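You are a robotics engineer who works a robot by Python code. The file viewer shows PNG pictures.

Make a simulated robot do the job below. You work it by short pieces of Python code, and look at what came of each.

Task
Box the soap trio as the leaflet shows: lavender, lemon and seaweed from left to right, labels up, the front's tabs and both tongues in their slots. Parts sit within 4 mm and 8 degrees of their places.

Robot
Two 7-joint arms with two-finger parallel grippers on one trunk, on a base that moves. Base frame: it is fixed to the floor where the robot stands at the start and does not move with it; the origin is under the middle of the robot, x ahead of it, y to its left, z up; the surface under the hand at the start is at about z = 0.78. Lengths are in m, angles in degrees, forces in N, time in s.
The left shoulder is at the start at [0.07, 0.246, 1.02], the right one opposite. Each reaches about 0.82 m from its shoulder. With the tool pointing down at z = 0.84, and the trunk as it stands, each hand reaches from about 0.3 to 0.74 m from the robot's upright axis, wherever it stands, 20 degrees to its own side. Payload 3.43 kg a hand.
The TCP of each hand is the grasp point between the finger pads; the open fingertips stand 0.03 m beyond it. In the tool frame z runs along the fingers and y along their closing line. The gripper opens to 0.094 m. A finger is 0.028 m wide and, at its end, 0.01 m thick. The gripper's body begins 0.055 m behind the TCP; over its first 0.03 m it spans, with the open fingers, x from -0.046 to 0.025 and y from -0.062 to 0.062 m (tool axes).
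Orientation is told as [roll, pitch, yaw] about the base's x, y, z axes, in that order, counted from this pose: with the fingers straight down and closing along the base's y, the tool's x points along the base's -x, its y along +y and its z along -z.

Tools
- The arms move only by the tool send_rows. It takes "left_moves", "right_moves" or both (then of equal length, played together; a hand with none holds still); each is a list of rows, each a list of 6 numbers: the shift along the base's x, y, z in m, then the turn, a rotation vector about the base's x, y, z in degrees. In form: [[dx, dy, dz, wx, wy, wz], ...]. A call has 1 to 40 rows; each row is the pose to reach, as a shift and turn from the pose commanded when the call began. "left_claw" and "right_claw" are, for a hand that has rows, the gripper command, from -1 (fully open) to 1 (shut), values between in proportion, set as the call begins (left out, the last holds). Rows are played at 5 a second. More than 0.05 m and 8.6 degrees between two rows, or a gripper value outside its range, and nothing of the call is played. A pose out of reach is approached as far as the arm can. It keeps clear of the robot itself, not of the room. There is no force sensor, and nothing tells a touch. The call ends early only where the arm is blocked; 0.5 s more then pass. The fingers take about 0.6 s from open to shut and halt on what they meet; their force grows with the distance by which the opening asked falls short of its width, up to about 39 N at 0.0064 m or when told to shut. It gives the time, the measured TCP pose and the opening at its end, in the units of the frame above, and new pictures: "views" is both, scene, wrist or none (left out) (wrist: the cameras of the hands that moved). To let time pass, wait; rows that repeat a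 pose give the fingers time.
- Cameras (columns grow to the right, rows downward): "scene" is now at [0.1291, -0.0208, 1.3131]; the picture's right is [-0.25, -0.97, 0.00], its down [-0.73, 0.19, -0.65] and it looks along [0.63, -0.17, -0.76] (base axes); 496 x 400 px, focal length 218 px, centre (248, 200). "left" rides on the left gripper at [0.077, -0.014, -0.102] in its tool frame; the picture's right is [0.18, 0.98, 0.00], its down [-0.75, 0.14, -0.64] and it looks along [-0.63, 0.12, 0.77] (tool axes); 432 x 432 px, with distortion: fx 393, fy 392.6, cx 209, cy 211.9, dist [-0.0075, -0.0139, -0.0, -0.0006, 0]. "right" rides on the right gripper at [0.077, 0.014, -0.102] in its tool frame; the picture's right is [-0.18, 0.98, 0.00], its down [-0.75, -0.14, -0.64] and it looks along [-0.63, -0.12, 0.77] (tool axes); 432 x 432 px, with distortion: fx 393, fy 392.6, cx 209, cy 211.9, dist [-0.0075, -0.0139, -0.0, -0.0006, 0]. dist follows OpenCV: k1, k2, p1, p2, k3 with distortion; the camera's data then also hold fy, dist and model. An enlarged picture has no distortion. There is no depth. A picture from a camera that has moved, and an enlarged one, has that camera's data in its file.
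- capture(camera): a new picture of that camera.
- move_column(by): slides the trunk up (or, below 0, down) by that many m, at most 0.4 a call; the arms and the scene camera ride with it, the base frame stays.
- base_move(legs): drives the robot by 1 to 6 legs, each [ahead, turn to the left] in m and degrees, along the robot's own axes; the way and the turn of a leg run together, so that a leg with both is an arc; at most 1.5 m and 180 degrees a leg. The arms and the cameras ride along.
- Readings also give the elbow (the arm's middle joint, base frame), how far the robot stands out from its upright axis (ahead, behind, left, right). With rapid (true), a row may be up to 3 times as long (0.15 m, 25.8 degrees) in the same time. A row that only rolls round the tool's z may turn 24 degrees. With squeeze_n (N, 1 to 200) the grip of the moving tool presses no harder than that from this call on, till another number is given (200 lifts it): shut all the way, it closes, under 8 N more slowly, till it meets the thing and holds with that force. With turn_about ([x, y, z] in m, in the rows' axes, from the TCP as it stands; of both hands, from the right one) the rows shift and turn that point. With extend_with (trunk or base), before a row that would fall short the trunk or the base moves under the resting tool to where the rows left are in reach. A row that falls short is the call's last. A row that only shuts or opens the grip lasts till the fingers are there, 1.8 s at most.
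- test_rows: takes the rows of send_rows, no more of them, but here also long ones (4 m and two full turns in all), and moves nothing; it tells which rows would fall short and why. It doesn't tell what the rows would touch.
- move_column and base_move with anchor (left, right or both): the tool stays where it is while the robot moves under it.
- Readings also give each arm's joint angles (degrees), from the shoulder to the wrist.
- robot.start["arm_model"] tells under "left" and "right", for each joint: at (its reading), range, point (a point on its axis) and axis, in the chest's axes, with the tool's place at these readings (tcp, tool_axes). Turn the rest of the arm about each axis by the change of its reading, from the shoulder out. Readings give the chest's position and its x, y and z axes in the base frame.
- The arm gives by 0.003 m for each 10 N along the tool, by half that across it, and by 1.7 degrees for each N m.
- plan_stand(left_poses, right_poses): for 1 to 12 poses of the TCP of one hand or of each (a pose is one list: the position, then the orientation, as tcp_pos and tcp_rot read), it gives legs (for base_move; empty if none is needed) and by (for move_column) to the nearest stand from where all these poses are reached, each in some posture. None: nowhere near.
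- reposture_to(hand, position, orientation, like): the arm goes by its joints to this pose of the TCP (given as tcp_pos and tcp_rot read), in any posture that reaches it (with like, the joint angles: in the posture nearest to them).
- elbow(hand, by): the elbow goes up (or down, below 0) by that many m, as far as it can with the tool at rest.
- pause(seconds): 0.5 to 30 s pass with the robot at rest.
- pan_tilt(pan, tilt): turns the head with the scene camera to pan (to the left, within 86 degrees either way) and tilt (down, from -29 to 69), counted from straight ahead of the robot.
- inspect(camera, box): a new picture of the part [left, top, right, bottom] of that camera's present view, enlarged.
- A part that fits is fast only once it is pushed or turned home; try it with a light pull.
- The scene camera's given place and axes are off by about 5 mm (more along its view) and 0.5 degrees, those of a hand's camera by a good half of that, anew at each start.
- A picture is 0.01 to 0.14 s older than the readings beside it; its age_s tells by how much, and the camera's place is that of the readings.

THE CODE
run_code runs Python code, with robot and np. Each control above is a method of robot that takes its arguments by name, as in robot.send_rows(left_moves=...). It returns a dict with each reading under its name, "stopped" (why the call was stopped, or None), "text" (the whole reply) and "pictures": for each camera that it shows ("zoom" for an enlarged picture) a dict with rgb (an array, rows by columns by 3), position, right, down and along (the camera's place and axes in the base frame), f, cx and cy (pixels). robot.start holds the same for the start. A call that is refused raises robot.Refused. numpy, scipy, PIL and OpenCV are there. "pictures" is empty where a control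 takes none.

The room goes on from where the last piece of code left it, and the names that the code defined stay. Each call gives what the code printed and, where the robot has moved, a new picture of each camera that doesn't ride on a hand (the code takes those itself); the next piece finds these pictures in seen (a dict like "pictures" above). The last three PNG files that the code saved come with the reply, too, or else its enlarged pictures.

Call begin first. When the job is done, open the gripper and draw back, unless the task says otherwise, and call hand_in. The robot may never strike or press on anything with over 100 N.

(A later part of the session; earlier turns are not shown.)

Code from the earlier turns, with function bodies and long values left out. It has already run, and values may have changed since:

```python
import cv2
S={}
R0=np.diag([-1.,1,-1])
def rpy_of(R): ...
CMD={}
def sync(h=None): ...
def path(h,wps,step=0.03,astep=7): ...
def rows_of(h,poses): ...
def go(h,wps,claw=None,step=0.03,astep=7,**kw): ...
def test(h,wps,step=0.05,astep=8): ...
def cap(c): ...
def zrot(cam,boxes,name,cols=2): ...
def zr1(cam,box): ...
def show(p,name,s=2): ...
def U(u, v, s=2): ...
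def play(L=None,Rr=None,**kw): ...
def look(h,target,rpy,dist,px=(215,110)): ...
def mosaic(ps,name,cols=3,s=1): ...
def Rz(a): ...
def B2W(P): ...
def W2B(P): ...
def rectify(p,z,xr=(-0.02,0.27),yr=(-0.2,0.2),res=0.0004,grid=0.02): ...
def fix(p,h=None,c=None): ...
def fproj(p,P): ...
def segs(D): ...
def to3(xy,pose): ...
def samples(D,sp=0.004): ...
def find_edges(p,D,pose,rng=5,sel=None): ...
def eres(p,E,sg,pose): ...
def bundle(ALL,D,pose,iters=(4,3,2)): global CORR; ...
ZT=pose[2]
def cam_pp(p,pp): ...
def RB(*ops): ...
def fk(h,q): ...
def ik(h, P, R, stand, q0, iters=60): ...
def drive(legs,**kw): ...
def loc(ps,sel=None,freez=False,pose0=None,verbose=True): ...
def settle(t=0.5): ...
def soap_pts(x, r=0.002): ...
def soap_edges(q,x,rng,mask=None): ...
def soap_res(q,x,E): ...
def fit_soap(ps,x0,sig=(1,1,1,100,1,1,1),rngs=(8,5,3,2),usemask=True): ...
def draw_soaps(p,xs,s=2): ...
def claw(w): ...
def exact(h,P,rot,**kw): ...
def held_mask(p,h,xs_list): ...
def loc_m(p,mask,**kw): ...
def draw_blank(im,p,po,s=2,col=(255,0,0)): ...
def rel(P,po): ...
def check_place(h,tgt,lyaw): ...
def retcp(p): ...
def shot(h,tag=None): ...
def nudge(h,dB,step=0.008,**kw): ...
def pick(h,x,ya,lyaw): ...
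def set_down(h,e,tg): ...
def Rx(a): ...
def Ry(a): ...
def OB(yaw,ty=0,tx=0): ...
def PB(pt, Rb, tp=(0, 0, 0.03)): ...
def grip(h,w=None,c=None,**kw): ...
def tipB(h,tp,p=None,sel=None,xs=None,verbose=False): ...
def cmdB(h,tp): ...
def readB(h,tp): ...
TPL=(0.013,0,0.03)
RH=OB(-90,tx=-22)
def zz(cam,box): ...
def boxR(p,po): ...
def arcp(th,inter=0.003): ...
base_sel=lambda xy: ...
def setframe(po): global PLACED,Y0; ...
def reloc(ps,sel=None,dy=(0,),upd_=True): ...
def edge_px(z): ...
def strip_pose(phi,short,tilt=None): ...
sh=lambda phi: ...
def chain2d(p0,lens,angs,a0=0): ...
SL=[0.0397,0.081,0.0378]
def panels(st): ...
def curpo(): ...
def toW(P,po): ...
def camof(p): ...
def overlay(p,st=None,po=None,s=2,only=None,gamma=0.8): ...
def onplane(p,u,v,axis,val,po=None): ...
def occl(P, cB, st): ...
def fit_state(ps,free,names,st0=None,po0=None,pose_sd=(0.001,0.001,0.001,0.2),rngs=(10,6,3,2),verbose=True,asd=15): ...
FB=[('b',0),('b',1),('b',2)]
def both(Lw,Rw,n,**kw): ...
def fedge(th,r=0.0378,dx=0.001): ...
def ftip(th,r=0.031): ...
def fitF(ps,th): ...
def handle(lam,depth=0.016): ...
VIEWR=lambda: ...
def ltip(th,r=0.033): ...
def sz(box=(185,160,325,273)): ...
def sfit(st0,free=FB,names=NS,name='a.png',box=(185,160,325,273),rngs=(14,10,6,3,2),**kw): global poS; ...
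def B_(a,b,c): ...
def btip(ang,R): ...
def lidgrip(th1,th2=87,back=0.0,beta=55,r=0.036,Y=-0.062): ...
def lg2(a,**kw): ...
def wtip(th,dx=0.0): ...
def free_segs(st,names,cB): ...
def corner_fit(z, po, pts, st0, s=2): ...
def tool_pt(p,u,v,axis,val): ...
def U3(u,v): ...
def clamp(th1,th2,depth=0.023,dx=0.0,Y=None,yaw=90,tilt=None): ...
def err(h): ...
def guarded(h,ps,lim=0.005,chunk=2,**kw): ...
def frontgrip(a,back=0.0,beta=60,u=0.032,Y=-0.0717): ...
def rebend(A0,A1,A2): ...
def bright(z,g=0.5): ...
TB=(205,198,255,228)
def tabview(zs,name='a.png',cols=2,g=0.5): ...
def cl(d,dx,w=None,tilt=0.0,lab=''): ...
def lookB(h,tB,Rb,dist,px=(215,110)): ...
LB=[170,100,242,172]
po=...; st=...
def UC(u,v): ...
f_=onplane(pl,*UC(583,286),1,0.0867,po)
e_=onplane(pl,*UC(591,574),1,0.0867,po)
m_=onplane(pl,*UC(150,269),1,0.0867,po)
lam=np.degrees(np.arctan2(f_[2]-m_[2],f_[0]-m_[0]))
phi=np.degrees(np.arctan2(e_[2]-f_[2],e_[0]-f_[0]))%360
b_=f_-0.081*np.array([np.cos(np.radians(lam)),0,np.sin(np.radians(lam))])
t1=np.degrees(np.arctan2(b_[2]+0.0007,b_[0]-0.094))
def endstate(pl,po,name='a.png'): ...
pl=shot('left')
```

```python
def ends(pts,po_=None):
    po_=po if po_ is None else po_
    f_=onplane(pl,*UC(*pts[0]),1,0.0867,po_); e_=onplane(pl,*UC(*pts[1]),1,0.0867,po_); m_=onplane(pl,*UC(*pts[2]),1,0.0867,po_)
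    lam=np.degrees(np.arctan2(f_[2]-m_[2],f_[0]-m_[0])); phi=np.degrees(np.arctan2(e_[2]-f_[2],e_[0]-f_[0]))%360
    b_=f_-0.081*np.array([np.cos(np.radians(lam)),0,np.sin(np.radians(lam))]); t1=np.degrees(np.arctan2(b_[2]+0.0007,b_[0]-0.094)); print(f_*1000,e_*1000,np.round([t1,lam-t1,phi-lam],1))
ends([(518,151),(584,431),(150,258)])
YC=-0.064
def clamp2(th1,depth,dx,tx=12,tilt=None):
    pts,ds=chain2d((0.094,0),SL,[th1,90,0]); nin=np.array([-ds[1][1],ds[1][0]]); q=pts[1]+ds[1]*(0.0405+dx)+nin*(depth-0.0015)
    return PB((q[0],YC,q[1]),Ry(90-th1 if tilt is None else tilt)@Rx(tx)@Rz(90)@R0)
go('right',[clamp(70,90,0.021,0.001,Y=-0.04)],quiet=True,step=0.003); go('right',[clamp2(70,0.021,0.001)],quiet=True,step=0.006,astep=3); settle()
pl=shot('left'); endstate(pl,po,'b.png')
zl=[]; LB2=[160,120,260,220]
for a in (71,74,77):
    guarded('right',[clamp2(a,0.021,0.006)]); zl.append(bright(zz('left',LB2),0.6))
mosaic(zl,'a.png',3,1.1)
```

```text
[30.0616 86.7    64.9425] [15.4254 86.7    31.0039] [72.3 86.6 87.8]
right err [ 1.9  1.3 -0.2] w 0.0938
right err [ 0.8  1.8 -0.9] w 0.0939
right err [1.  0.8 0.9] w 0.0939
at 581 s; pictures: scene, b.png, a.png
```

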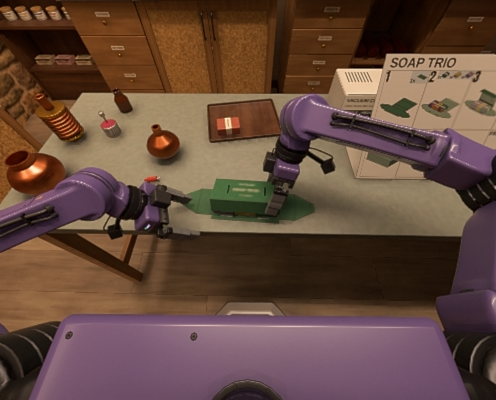

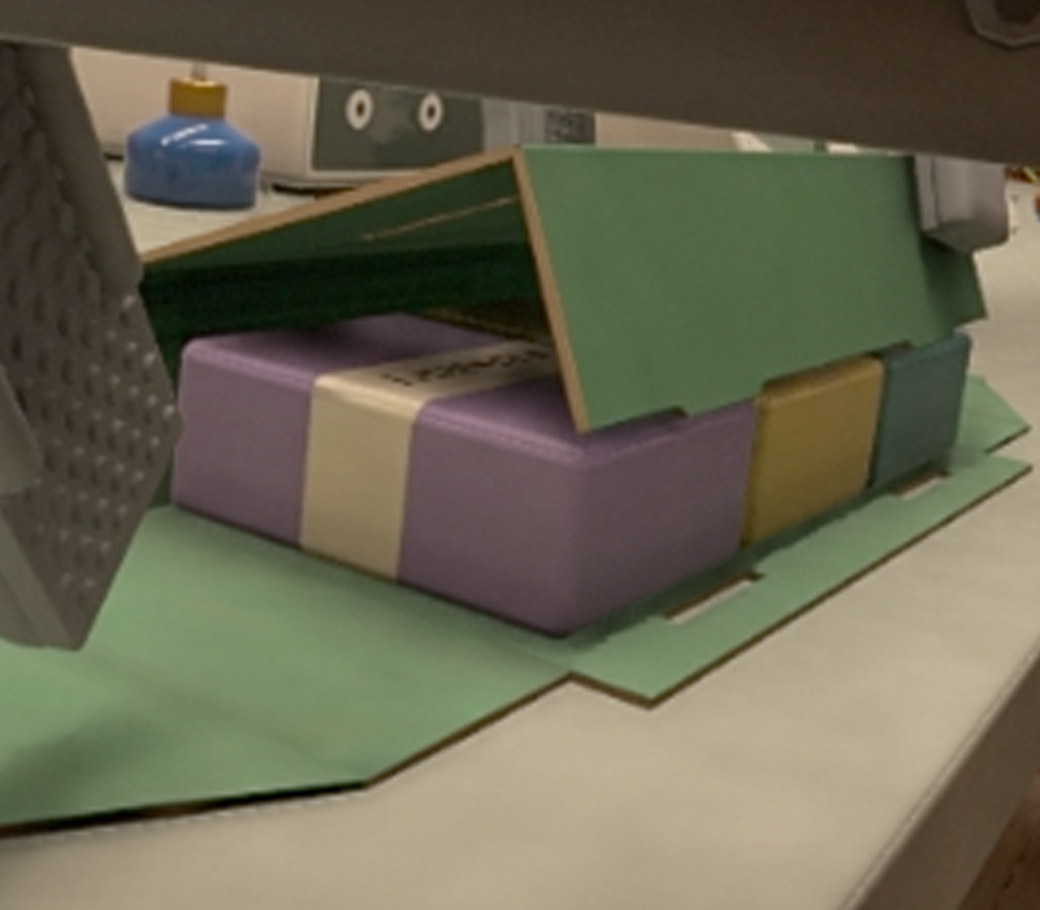

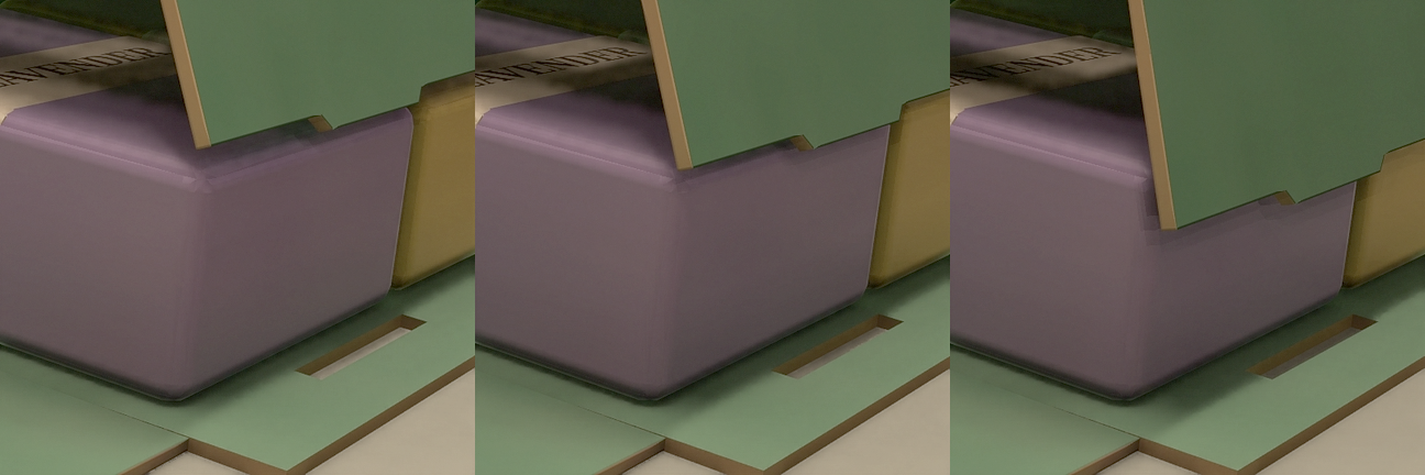

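```python
zl=[]; LB=[168,98,250,180]
for a in (81,85,88,90):
    guarded('right',[clamp2(a,0.021,0.006)]); zl.append(bright(zz('left',LB),0.6))
pl=shot('left'); zl.append(overlay(pl,B_(90,88,88),po,s=1)); zl.append(overlay(shot('right'),B_(90,88,88),s=1))
mosaic(zl,'a.png',3,1.1)
```

```text
right err [0.5 2.8 1. ] w 0.0939
right err [-0.7  0.4 -0.1] w 0.0939
right err [-0.2  2.6  0.4] w 0.0939
right err [-0.5  1.8  0.7] w 0.0939
at 584 s; pictures: scene, a.png
```

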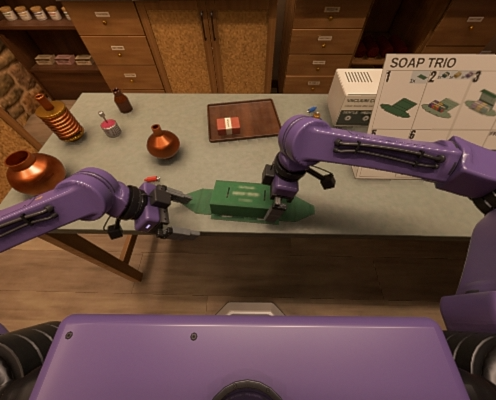

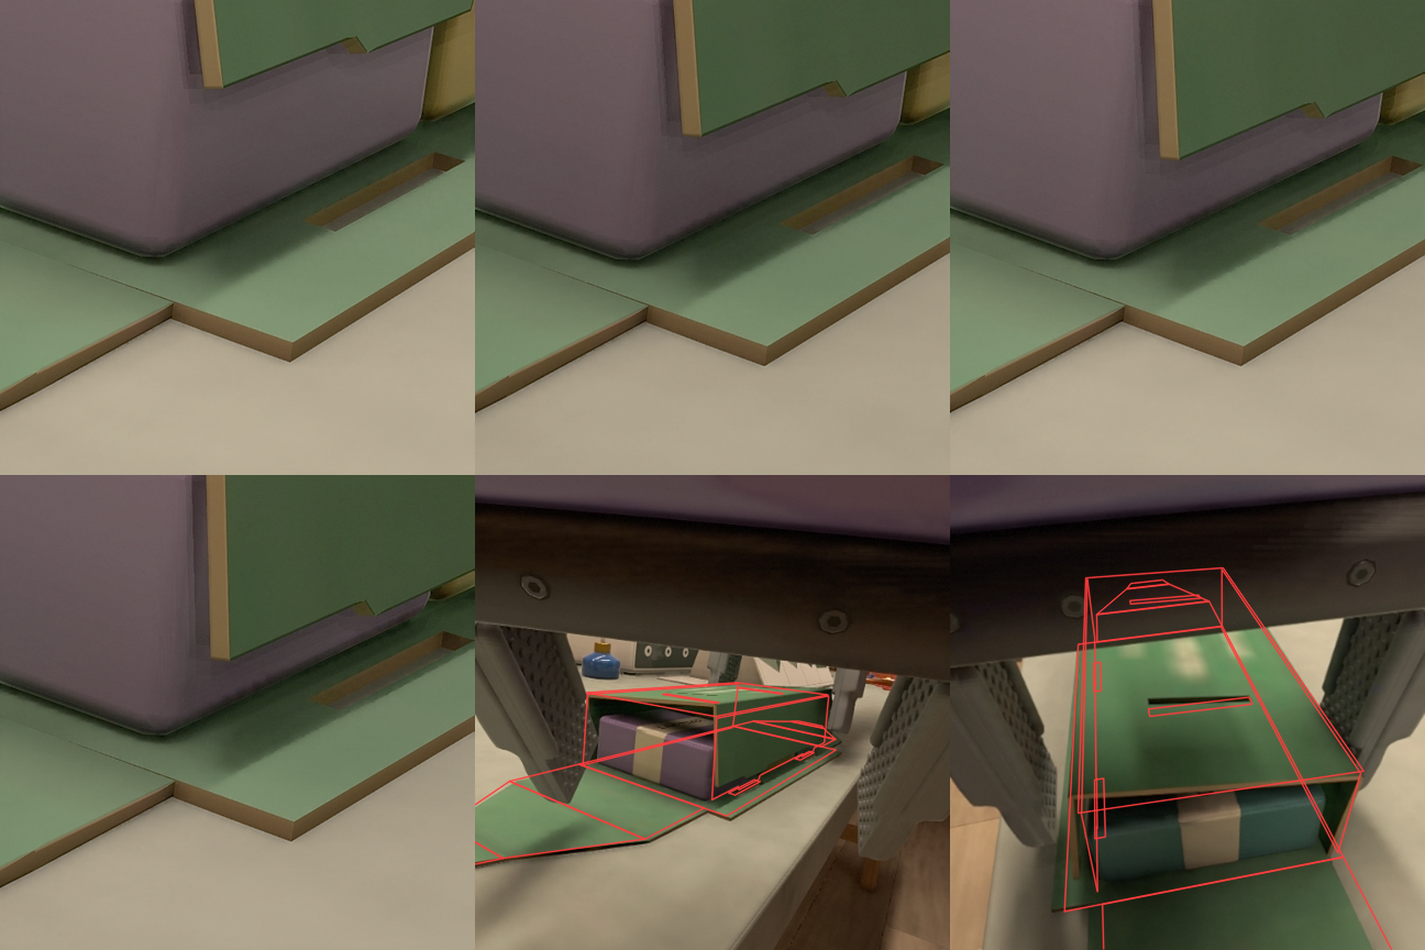

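```python
p=shot('right')
s_,po=fit_state([pl,p],[],['base','lwall','lflap','rwall','rflap'],st0=B_(86,87,88),rngs=(14,10,6,3,2),pose_sd=(0.004,0.004,0.001,2))
mosaic([overlay(pl,s_,po),overlay(p,s_,po)],'a.png',2,0.8)
oldc=CMD['right']; setframe(po); print(cmdB('right',(0,0,0.03))*1000)
```

```text
fit {'b': [86, 87, 88], 'l': [0, 0, 0], 'r': [0, 0, 0]} inl 68 / 76 shift [-3.8  1.5  0.4] dyaw -0.88
frame {'o': array([ 0.4007, -0.0459,  0.    ]), 'yaw': np.float64(-13.71009005800584)}
[ 52.2814 -64.7094  20.2   ]
at 584 s; pictures: a.png
```

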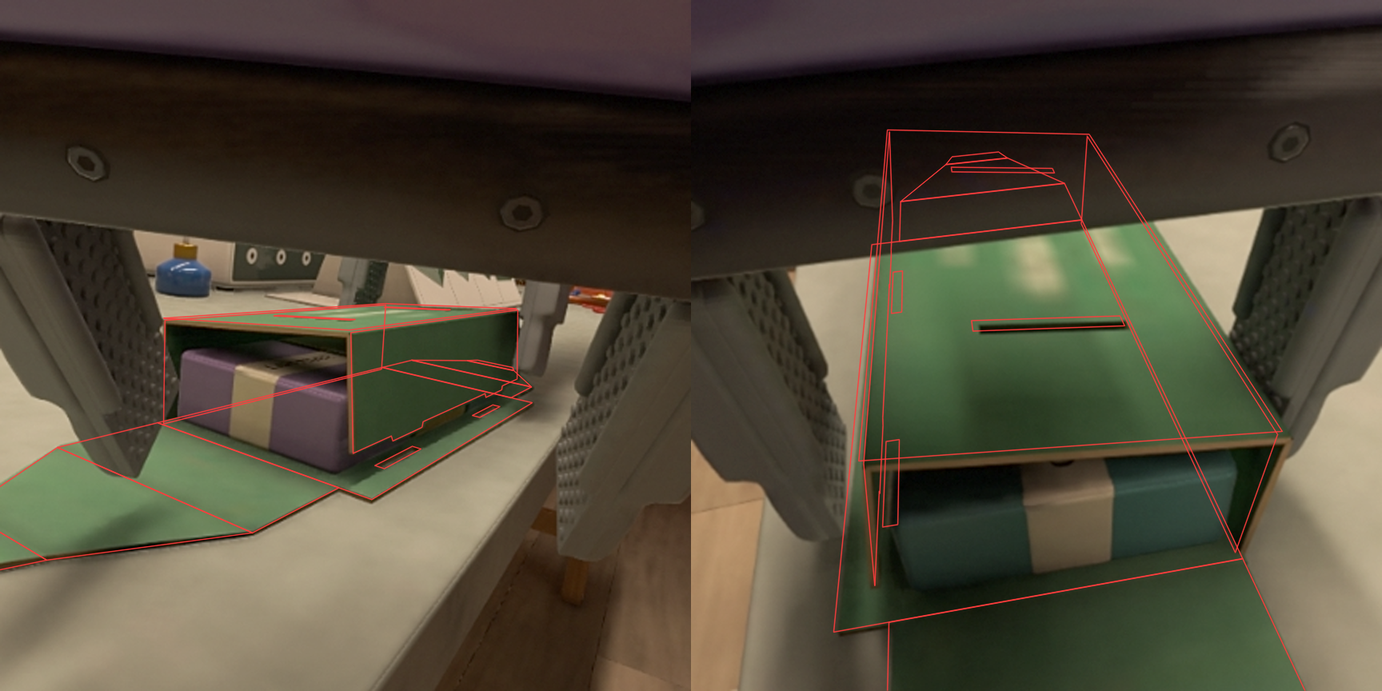

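```python
def hold_left():
    go('left',[PB((0.053,0.122,0.06),RH,TPL)],quiet=True,claw=claw(0.055),astep=8); settle()
    go('left',[PB((0.053,0.122,0.006),RH,TPL)],quiet=True,step=0.02); go('left',[PB((0.053,0.122,-0.004),RH,TPL)],step=0.004)
go('left',[(CMD['left'][0]+[0,0,0.05],None)],quiet=True); hold_left()
guarded('right',[clamp2(90,0.021,0.003),clamp2(90,0.021,0.0055),clamp2(91,0.021,0.006)],chunk=3)
ims=[shot('right')]
for w in (0.0905,0.087):
    go('right',[clamp2(90,0.021,0.0012+(w-0.084)/2)],claw=claw(w),quiet=True); settle(); print(w,S['right_width'],err('right')*1000)
p=shot('right'); RB2=[130,0,300,130]
mosaic([overlay(ims[0],B_(90,87,88)),overlay(p,B_(90,87,90))],'a.png',2,0.8); tabview([sz(TB)],'b.png',1)
```

```text
left pos [0.4816, 0.0594, 0.8143] err mm [0.7 0.2 5. ] rot [0.2, -21.8, -103.8] w 0.0545 t 588.7
right err [0.6 0.7 0.2] w 0.0934
0.0905 0.0909 [1.4613 0.0336 0.8928]
0.087 0.0873 [1.6614 1.7446 0.7928]
at 593 s; pictures: scene, a.png, b.png
```

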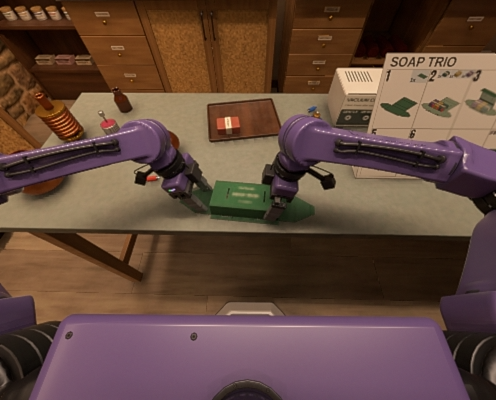

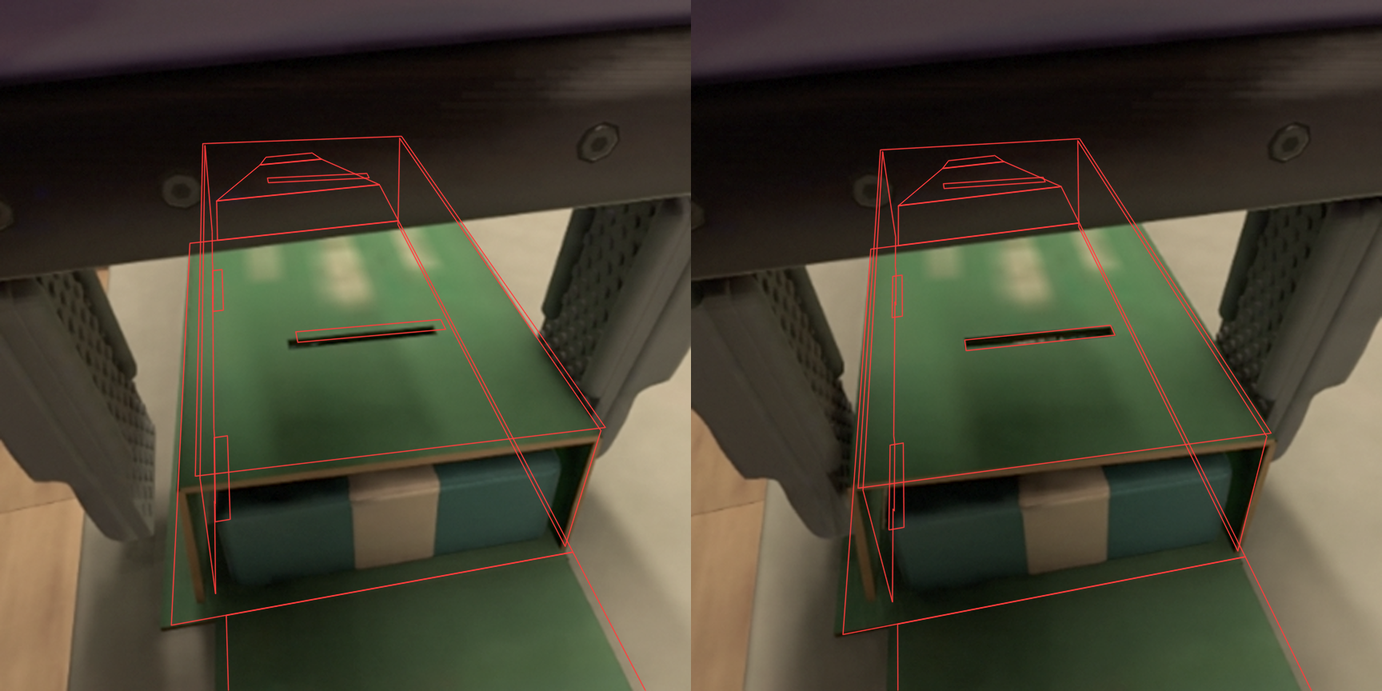

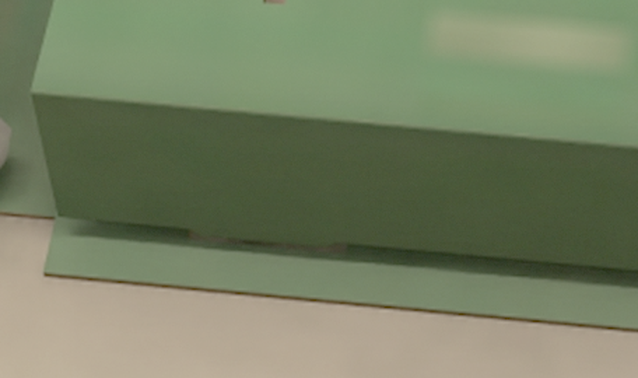

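```python
zs=[]
def cl2(d,dx,w=None,tilt=0.8):
    kw={} if w is None else dict(claw=claw(w))
    go('right',[clamp2(90,d,dx,tilt=tilt)],quiet=True,step=0.002,**kw); settle(); e=err('right'); print(d,dx,np.round(e*1000,1),S['right_width'],np.round(readB('right',(0,0,0.03))*1000,1),S['right_tcp_rot']); zs.append(sz(TB))
cl2(0.020,0.0022,0.083); cl2(0.023,0.0022); cl2(0.026,0.0022); cl2(0.028,0.0022)
tabview(zs); p=shot('right'); mosaic([overlay(p,B_(90,90,90))],'b.png',1)
```

```text
0.02 0.0022 [0.2 1.6 1.4] 0.084 [ 51.6 -62.5  22.6] [0.6, -11.8, 76.0]
0.023 0.0022 [1.6 0.7 4.6] 0.0839 [ 53.1 -63.3  22.8] [0.5, -12.0, 76.1]
0.026 0.0022 [1.3 1.1 3.3] 0.0835 [ 52.8 -63.   18.5] [0.5, -11.9, 75.8]
0.028 0.0022 [0.7 0.9 2.7] 0.085 [ 52.3 -63.1  15.9] [0.4, -11.9, 76.2]
at 599 s; pictures: scene, a.png, b.png
```

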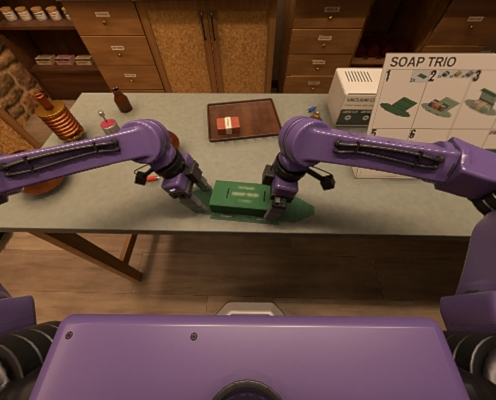

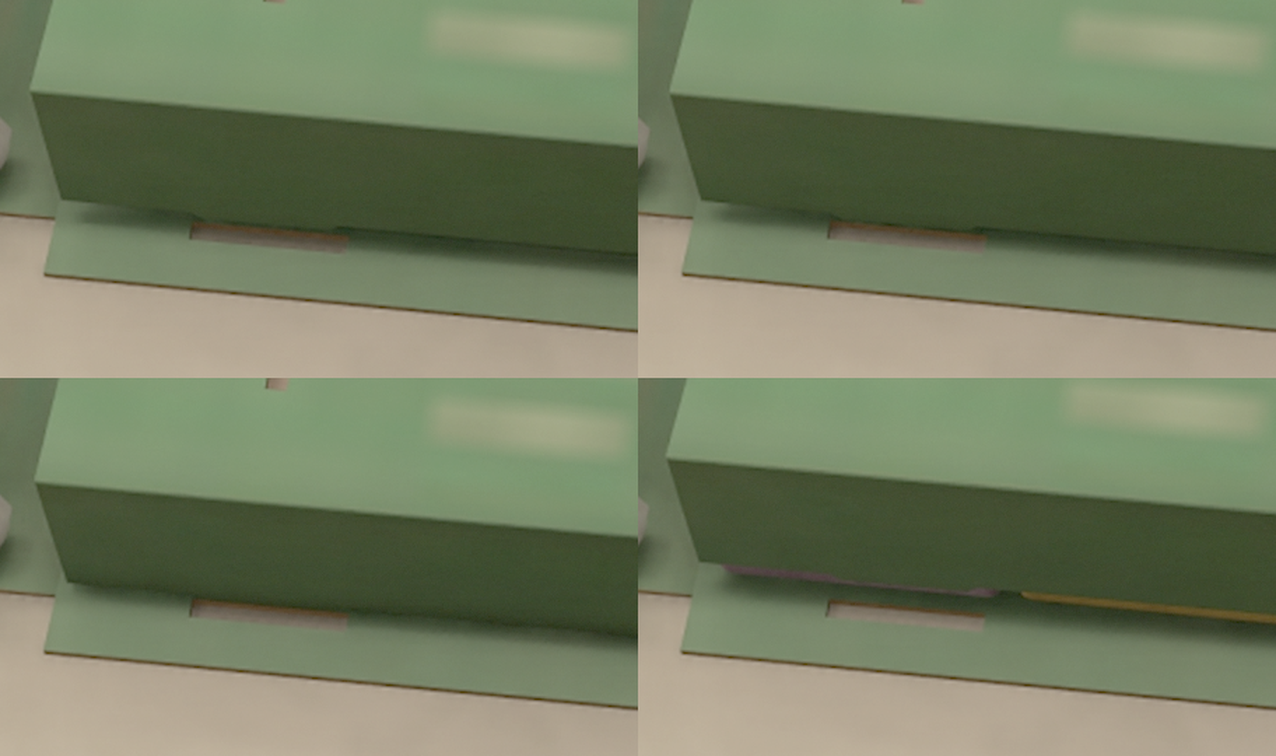

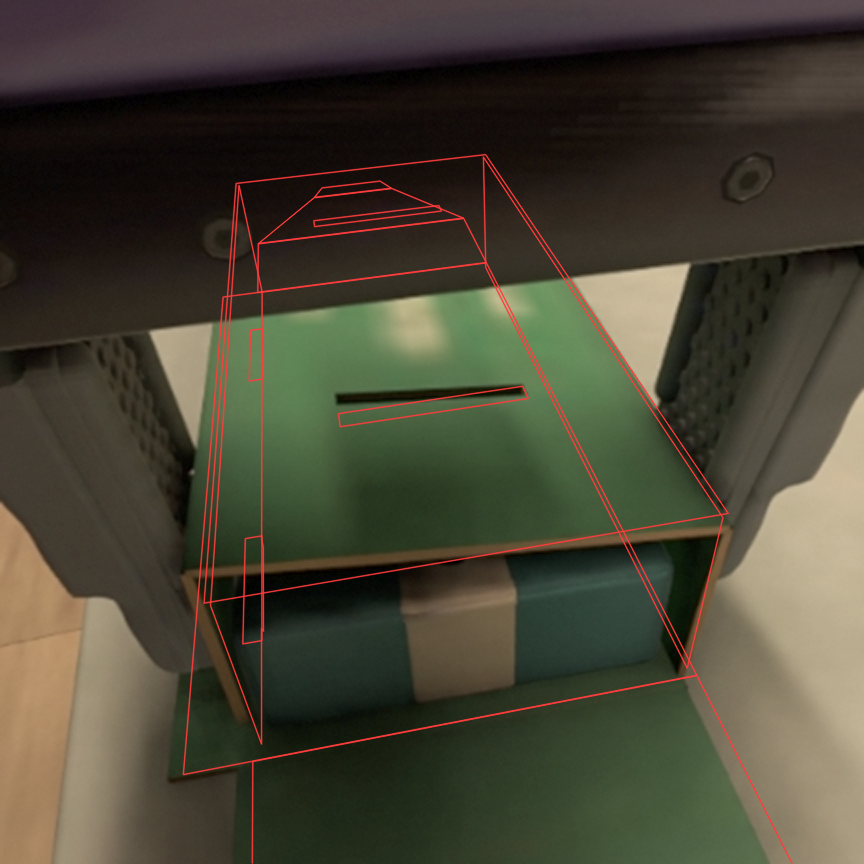

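```python
zs=[]
def cl3(tilt,w=None,dz=0.0,dx=0.0,d=0.030):
    # pose held fixed at the far top corner of the box
    Rb=Ry(tilt)@Rx(12)@Rz(90)@R0
    P=PB((0.0523+0.0415+dx,YC-0.006,0.0412+dz),Rb,(0,-0.0415,0.03-d))
    kw={} if w is None else dict(claw=claw(w))
    go('right',[P],quiet=True,step=0.002,astep=0.8,**kw); settle(); e=err('right'); print(tilt,np.round(e*1000,1),S['right_width'],np.round(readB('right',(0,0,0.03))*1000,1),S['right_tcp_rot']); zs.append(sz(TB))
cl3(1.5,0.091,dx=-0.0015); cl3(1.5,0.0845)
tabview(zs); p=shot('right'); mosaic([overlay(p,B_(90,87,90))],'b.png',1)
```

```text
1.5 [1.4 0.2 4.3] 0.0913 [ 51.9 -63.6  17.2] [0.8, -11.8, 76.0]
1.5 [1.3 0.9 3.4] 0.0857 [ 53.2 -63.   16.3] [1.0, -11.8, 76.0]
at 601 s; pictures: scene, a.png, b.png
```

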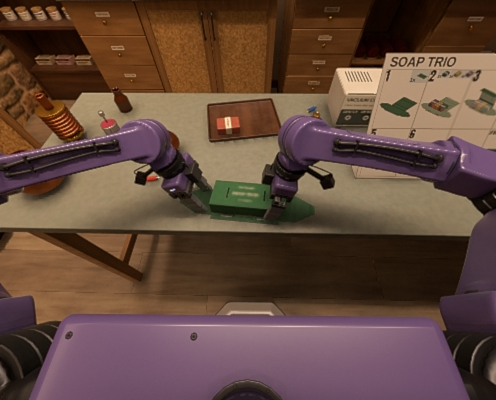

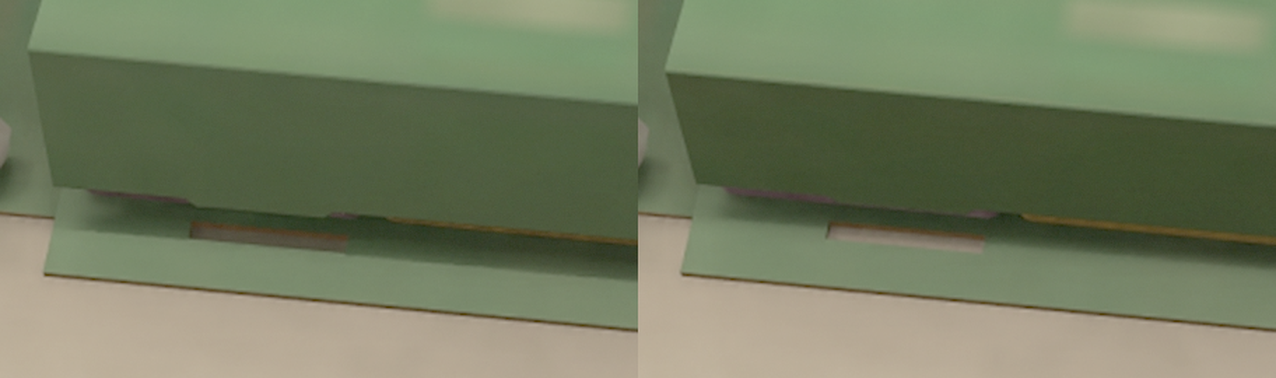

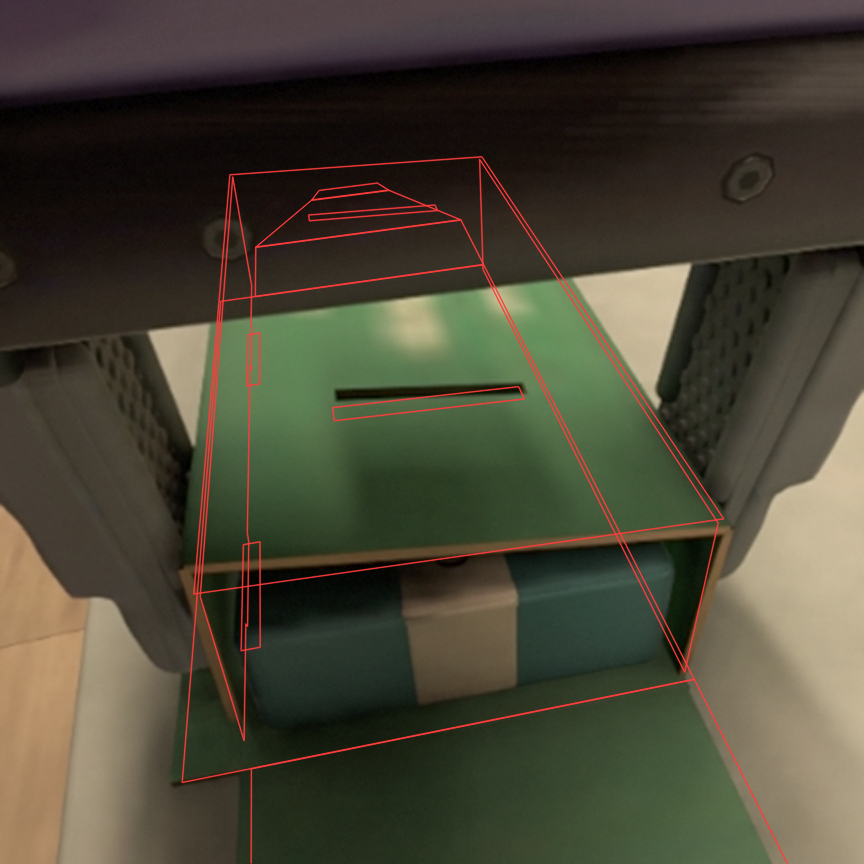

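```python
zs=[]
def cl4(tilt,Xfar,ztip,w,at='tip',**kw):
    # Xfar: place of the far pad's plane, at the tip or at the height of the box's top
    Rb=Ry(tilt)@Rx(12)@Rz(90)@R0; Xt=Xfar-(0 if at=='tip' else (0.0405-ztip)*np.tan(np.radians(tilt)))
    P=PB((Xt-0.001,YC,ztip),Rb,(0,-w/2,0.03))
    go('right',[P],quiet=True,step=0.002,astep=1.0,claw=claw(kw.get('ask',w))); settle(); e=err('right'); print(tilt,np.round(e*1000,1),S['right_width'],np.round(readB('right',(0,0,0.03))*1000,1),S['right_tcp_rot']); zs.append(sz(TB))
cl4(1.5,0.0950,0.021,0.094)
cl4(7,0.0950,0.021,0.094)
cl4(7,0.0950,0.009,0.094)
cl4(3,0.0968,0.009,0.094,at='top')
tabview(zs); p=shot('right'); mosaic([overlay(p,B_(90,86,90))],'b.png',1)
```

```text
1.5 [0.7 0.2 0.2] 0.0939 [ 47.8 -64.   22.4] [1.5, -11.7, 75.9]
7 [1.  1.6 0.9] 0.0941 [ 48.3 -62.5  27.6] [7.2, -11.6, 74.7]
7 [2.8 1.1 5.6] 0.0941 [ 50.6 -63.   20.2] [6.2, -11.7, 75.0]
3 [2.1 1.2 6.3] 0.0942 [ 49.8 -62.8  17.7] [2.1, -11.9, 76.1]
at 609 s; pictures: scene, a.png, b.png
```

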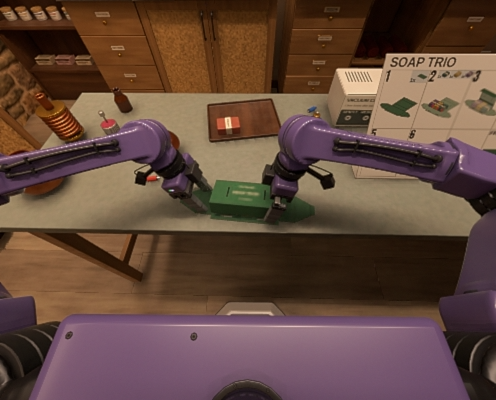

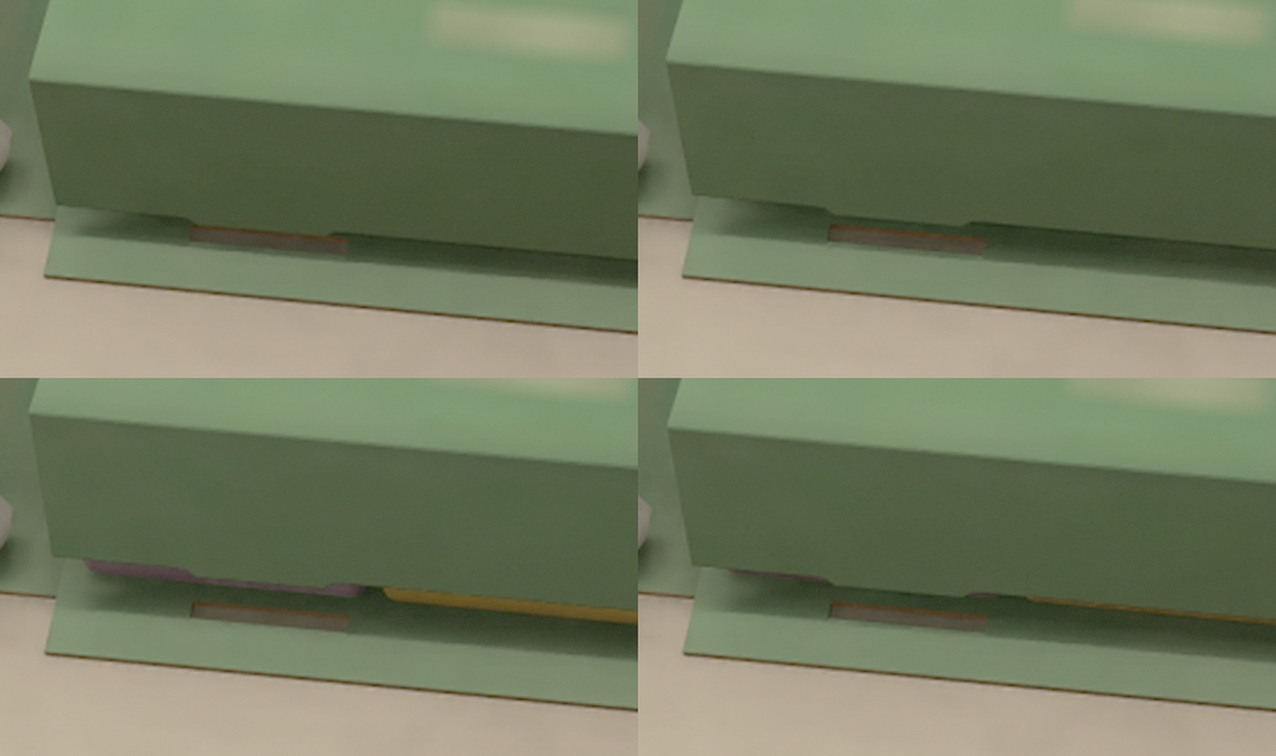

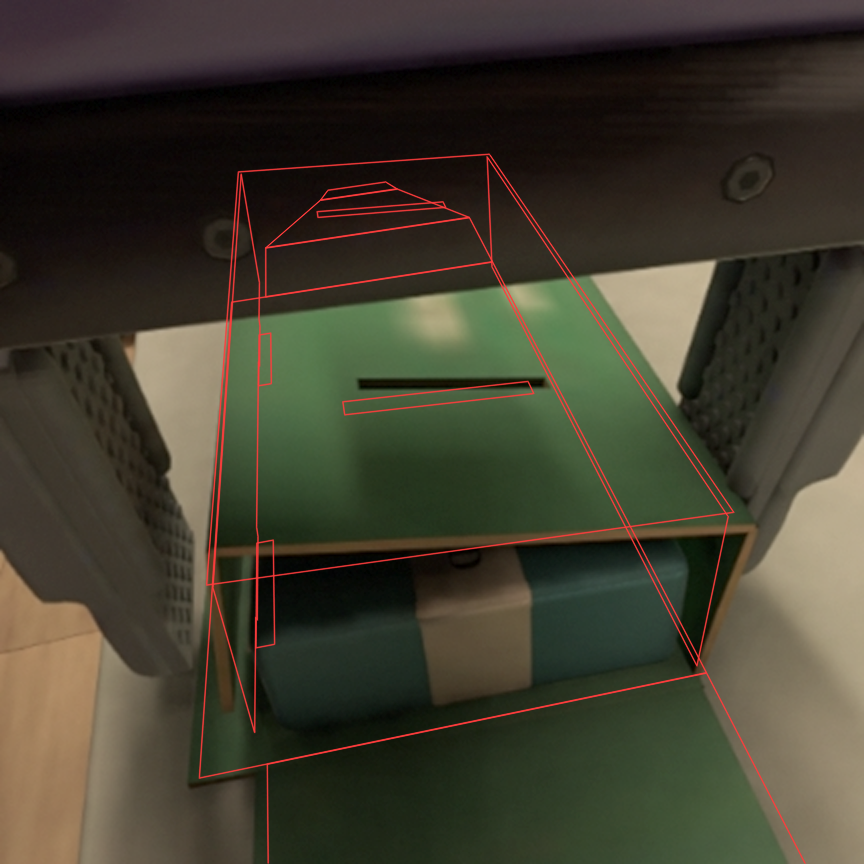

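```python
zs=[]
cl4(3,0.0950,0.021,0.094); cl4(12,0.0925,0.021,0.094); p1=shot('right')
cl4(12,0.0930,0.016,0.094); cl4(12,0.0935,0.010,0.094); p2=shot('right')
tabview(zs); mosaic([overlay(p1,B_(90,86,90)),overlay(p2,B_(90,86,90))],'b.png',2,0.8)
```

```text
3 [1.3 0.6 0.2] 0.0939 [ 48.3 -63.4  23.6] [3.1, -11.9, 75.7]
12 [ 0.8 -0.4  0.3] 0.0939 [ 46.4 -64.5  31. ] [12.2, -11.6, 74.0]
12 [1.9 0.7 0.7] 0.094 [ 48.  -63.4  26.4] [12.2, -11.5, 73.9]
12 [2.3 0.7 1.2] 0.0939 [ 48.8 -63.4  20.9] [12.3, -11.5, 73.9]
at 617 s; pictures: scene, a.png, b.png
```

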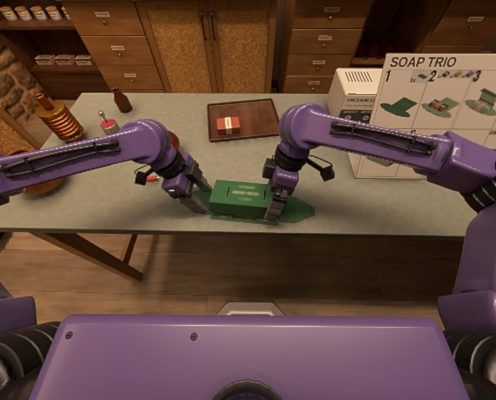

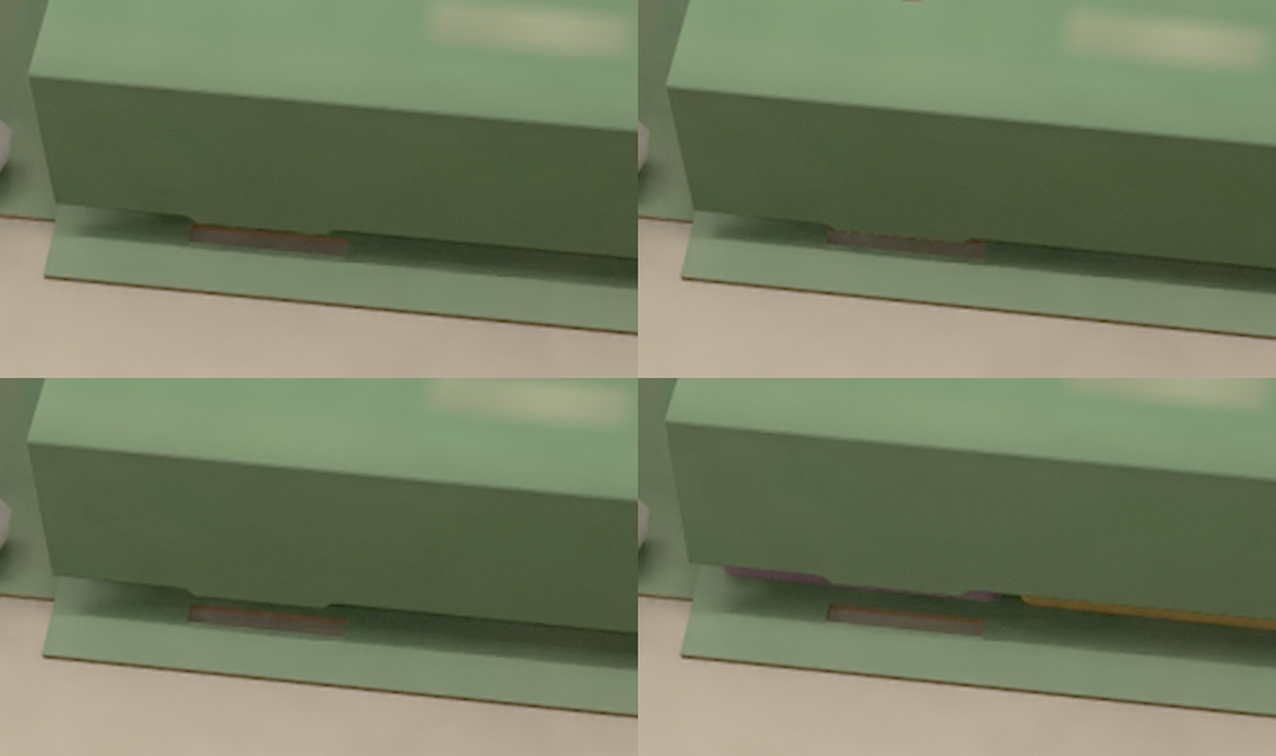

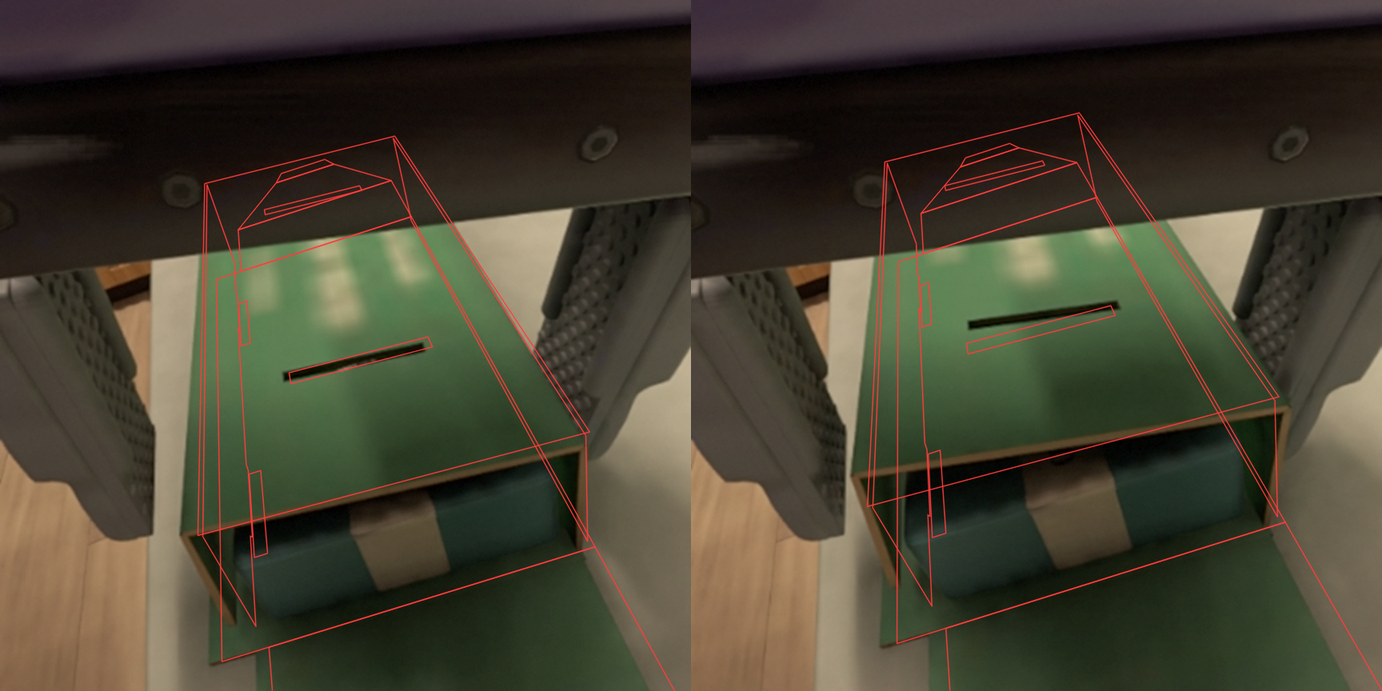

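```python
pl=shot('left'); s_,po=fit_state([pl,p2],[],['base','lwall','lflap','rwall','rflap'],st0=B_(84,84,88),rngs=(14,10,6,3,2),pose_sd=(0.004,0.004,0.001,2))
setframe(np.r_[B2W([W2B(po[:3])[0],0.0,0])[:2],ZT,po[3]])
zs=[]
cl4(7,0.0985,0.009,0.094,at='top'); cl4(3,0.0968,0.009,0.094,at='top'); p1=shot('right')
cl4(3,0.0968,0.009,0.087,at='top',ask=0.0845); p2=shot('right')
tabview(zs); mosaic([overlay(p1,B_(90,84,90)),overlay(p2,B_(90,84,92))],'b.png',2,0.8)
```

```text
fit {'b': [84, 84, 88], 'l': [0, 0, 0], 'r': [0, 0, 0]} inl 22 / 23 shift [-1.8  0.6  0. ] dyaw -1.58
frame {'o': array([ 0.3989, -0.0455,  0.    ]), 'yaw': np.float64(-15.293047744464705)}
7 [1.6 2.1 1.1] 0.094 [ 48.7 -61.9  15.8] [7.0, -11.9, 73.4]
3 [0.2 1.7 0.1] 0.0939 [ 47.4 -62.3  11.5] [3.1, -11.9, 74.4]
3 [1.6 2.  0.6] 0.0873 [ 52.2 -62.   11.8] [3.2, -11.9, 74.2]
at 622 s; pictures: scene, a.png, b.png
```

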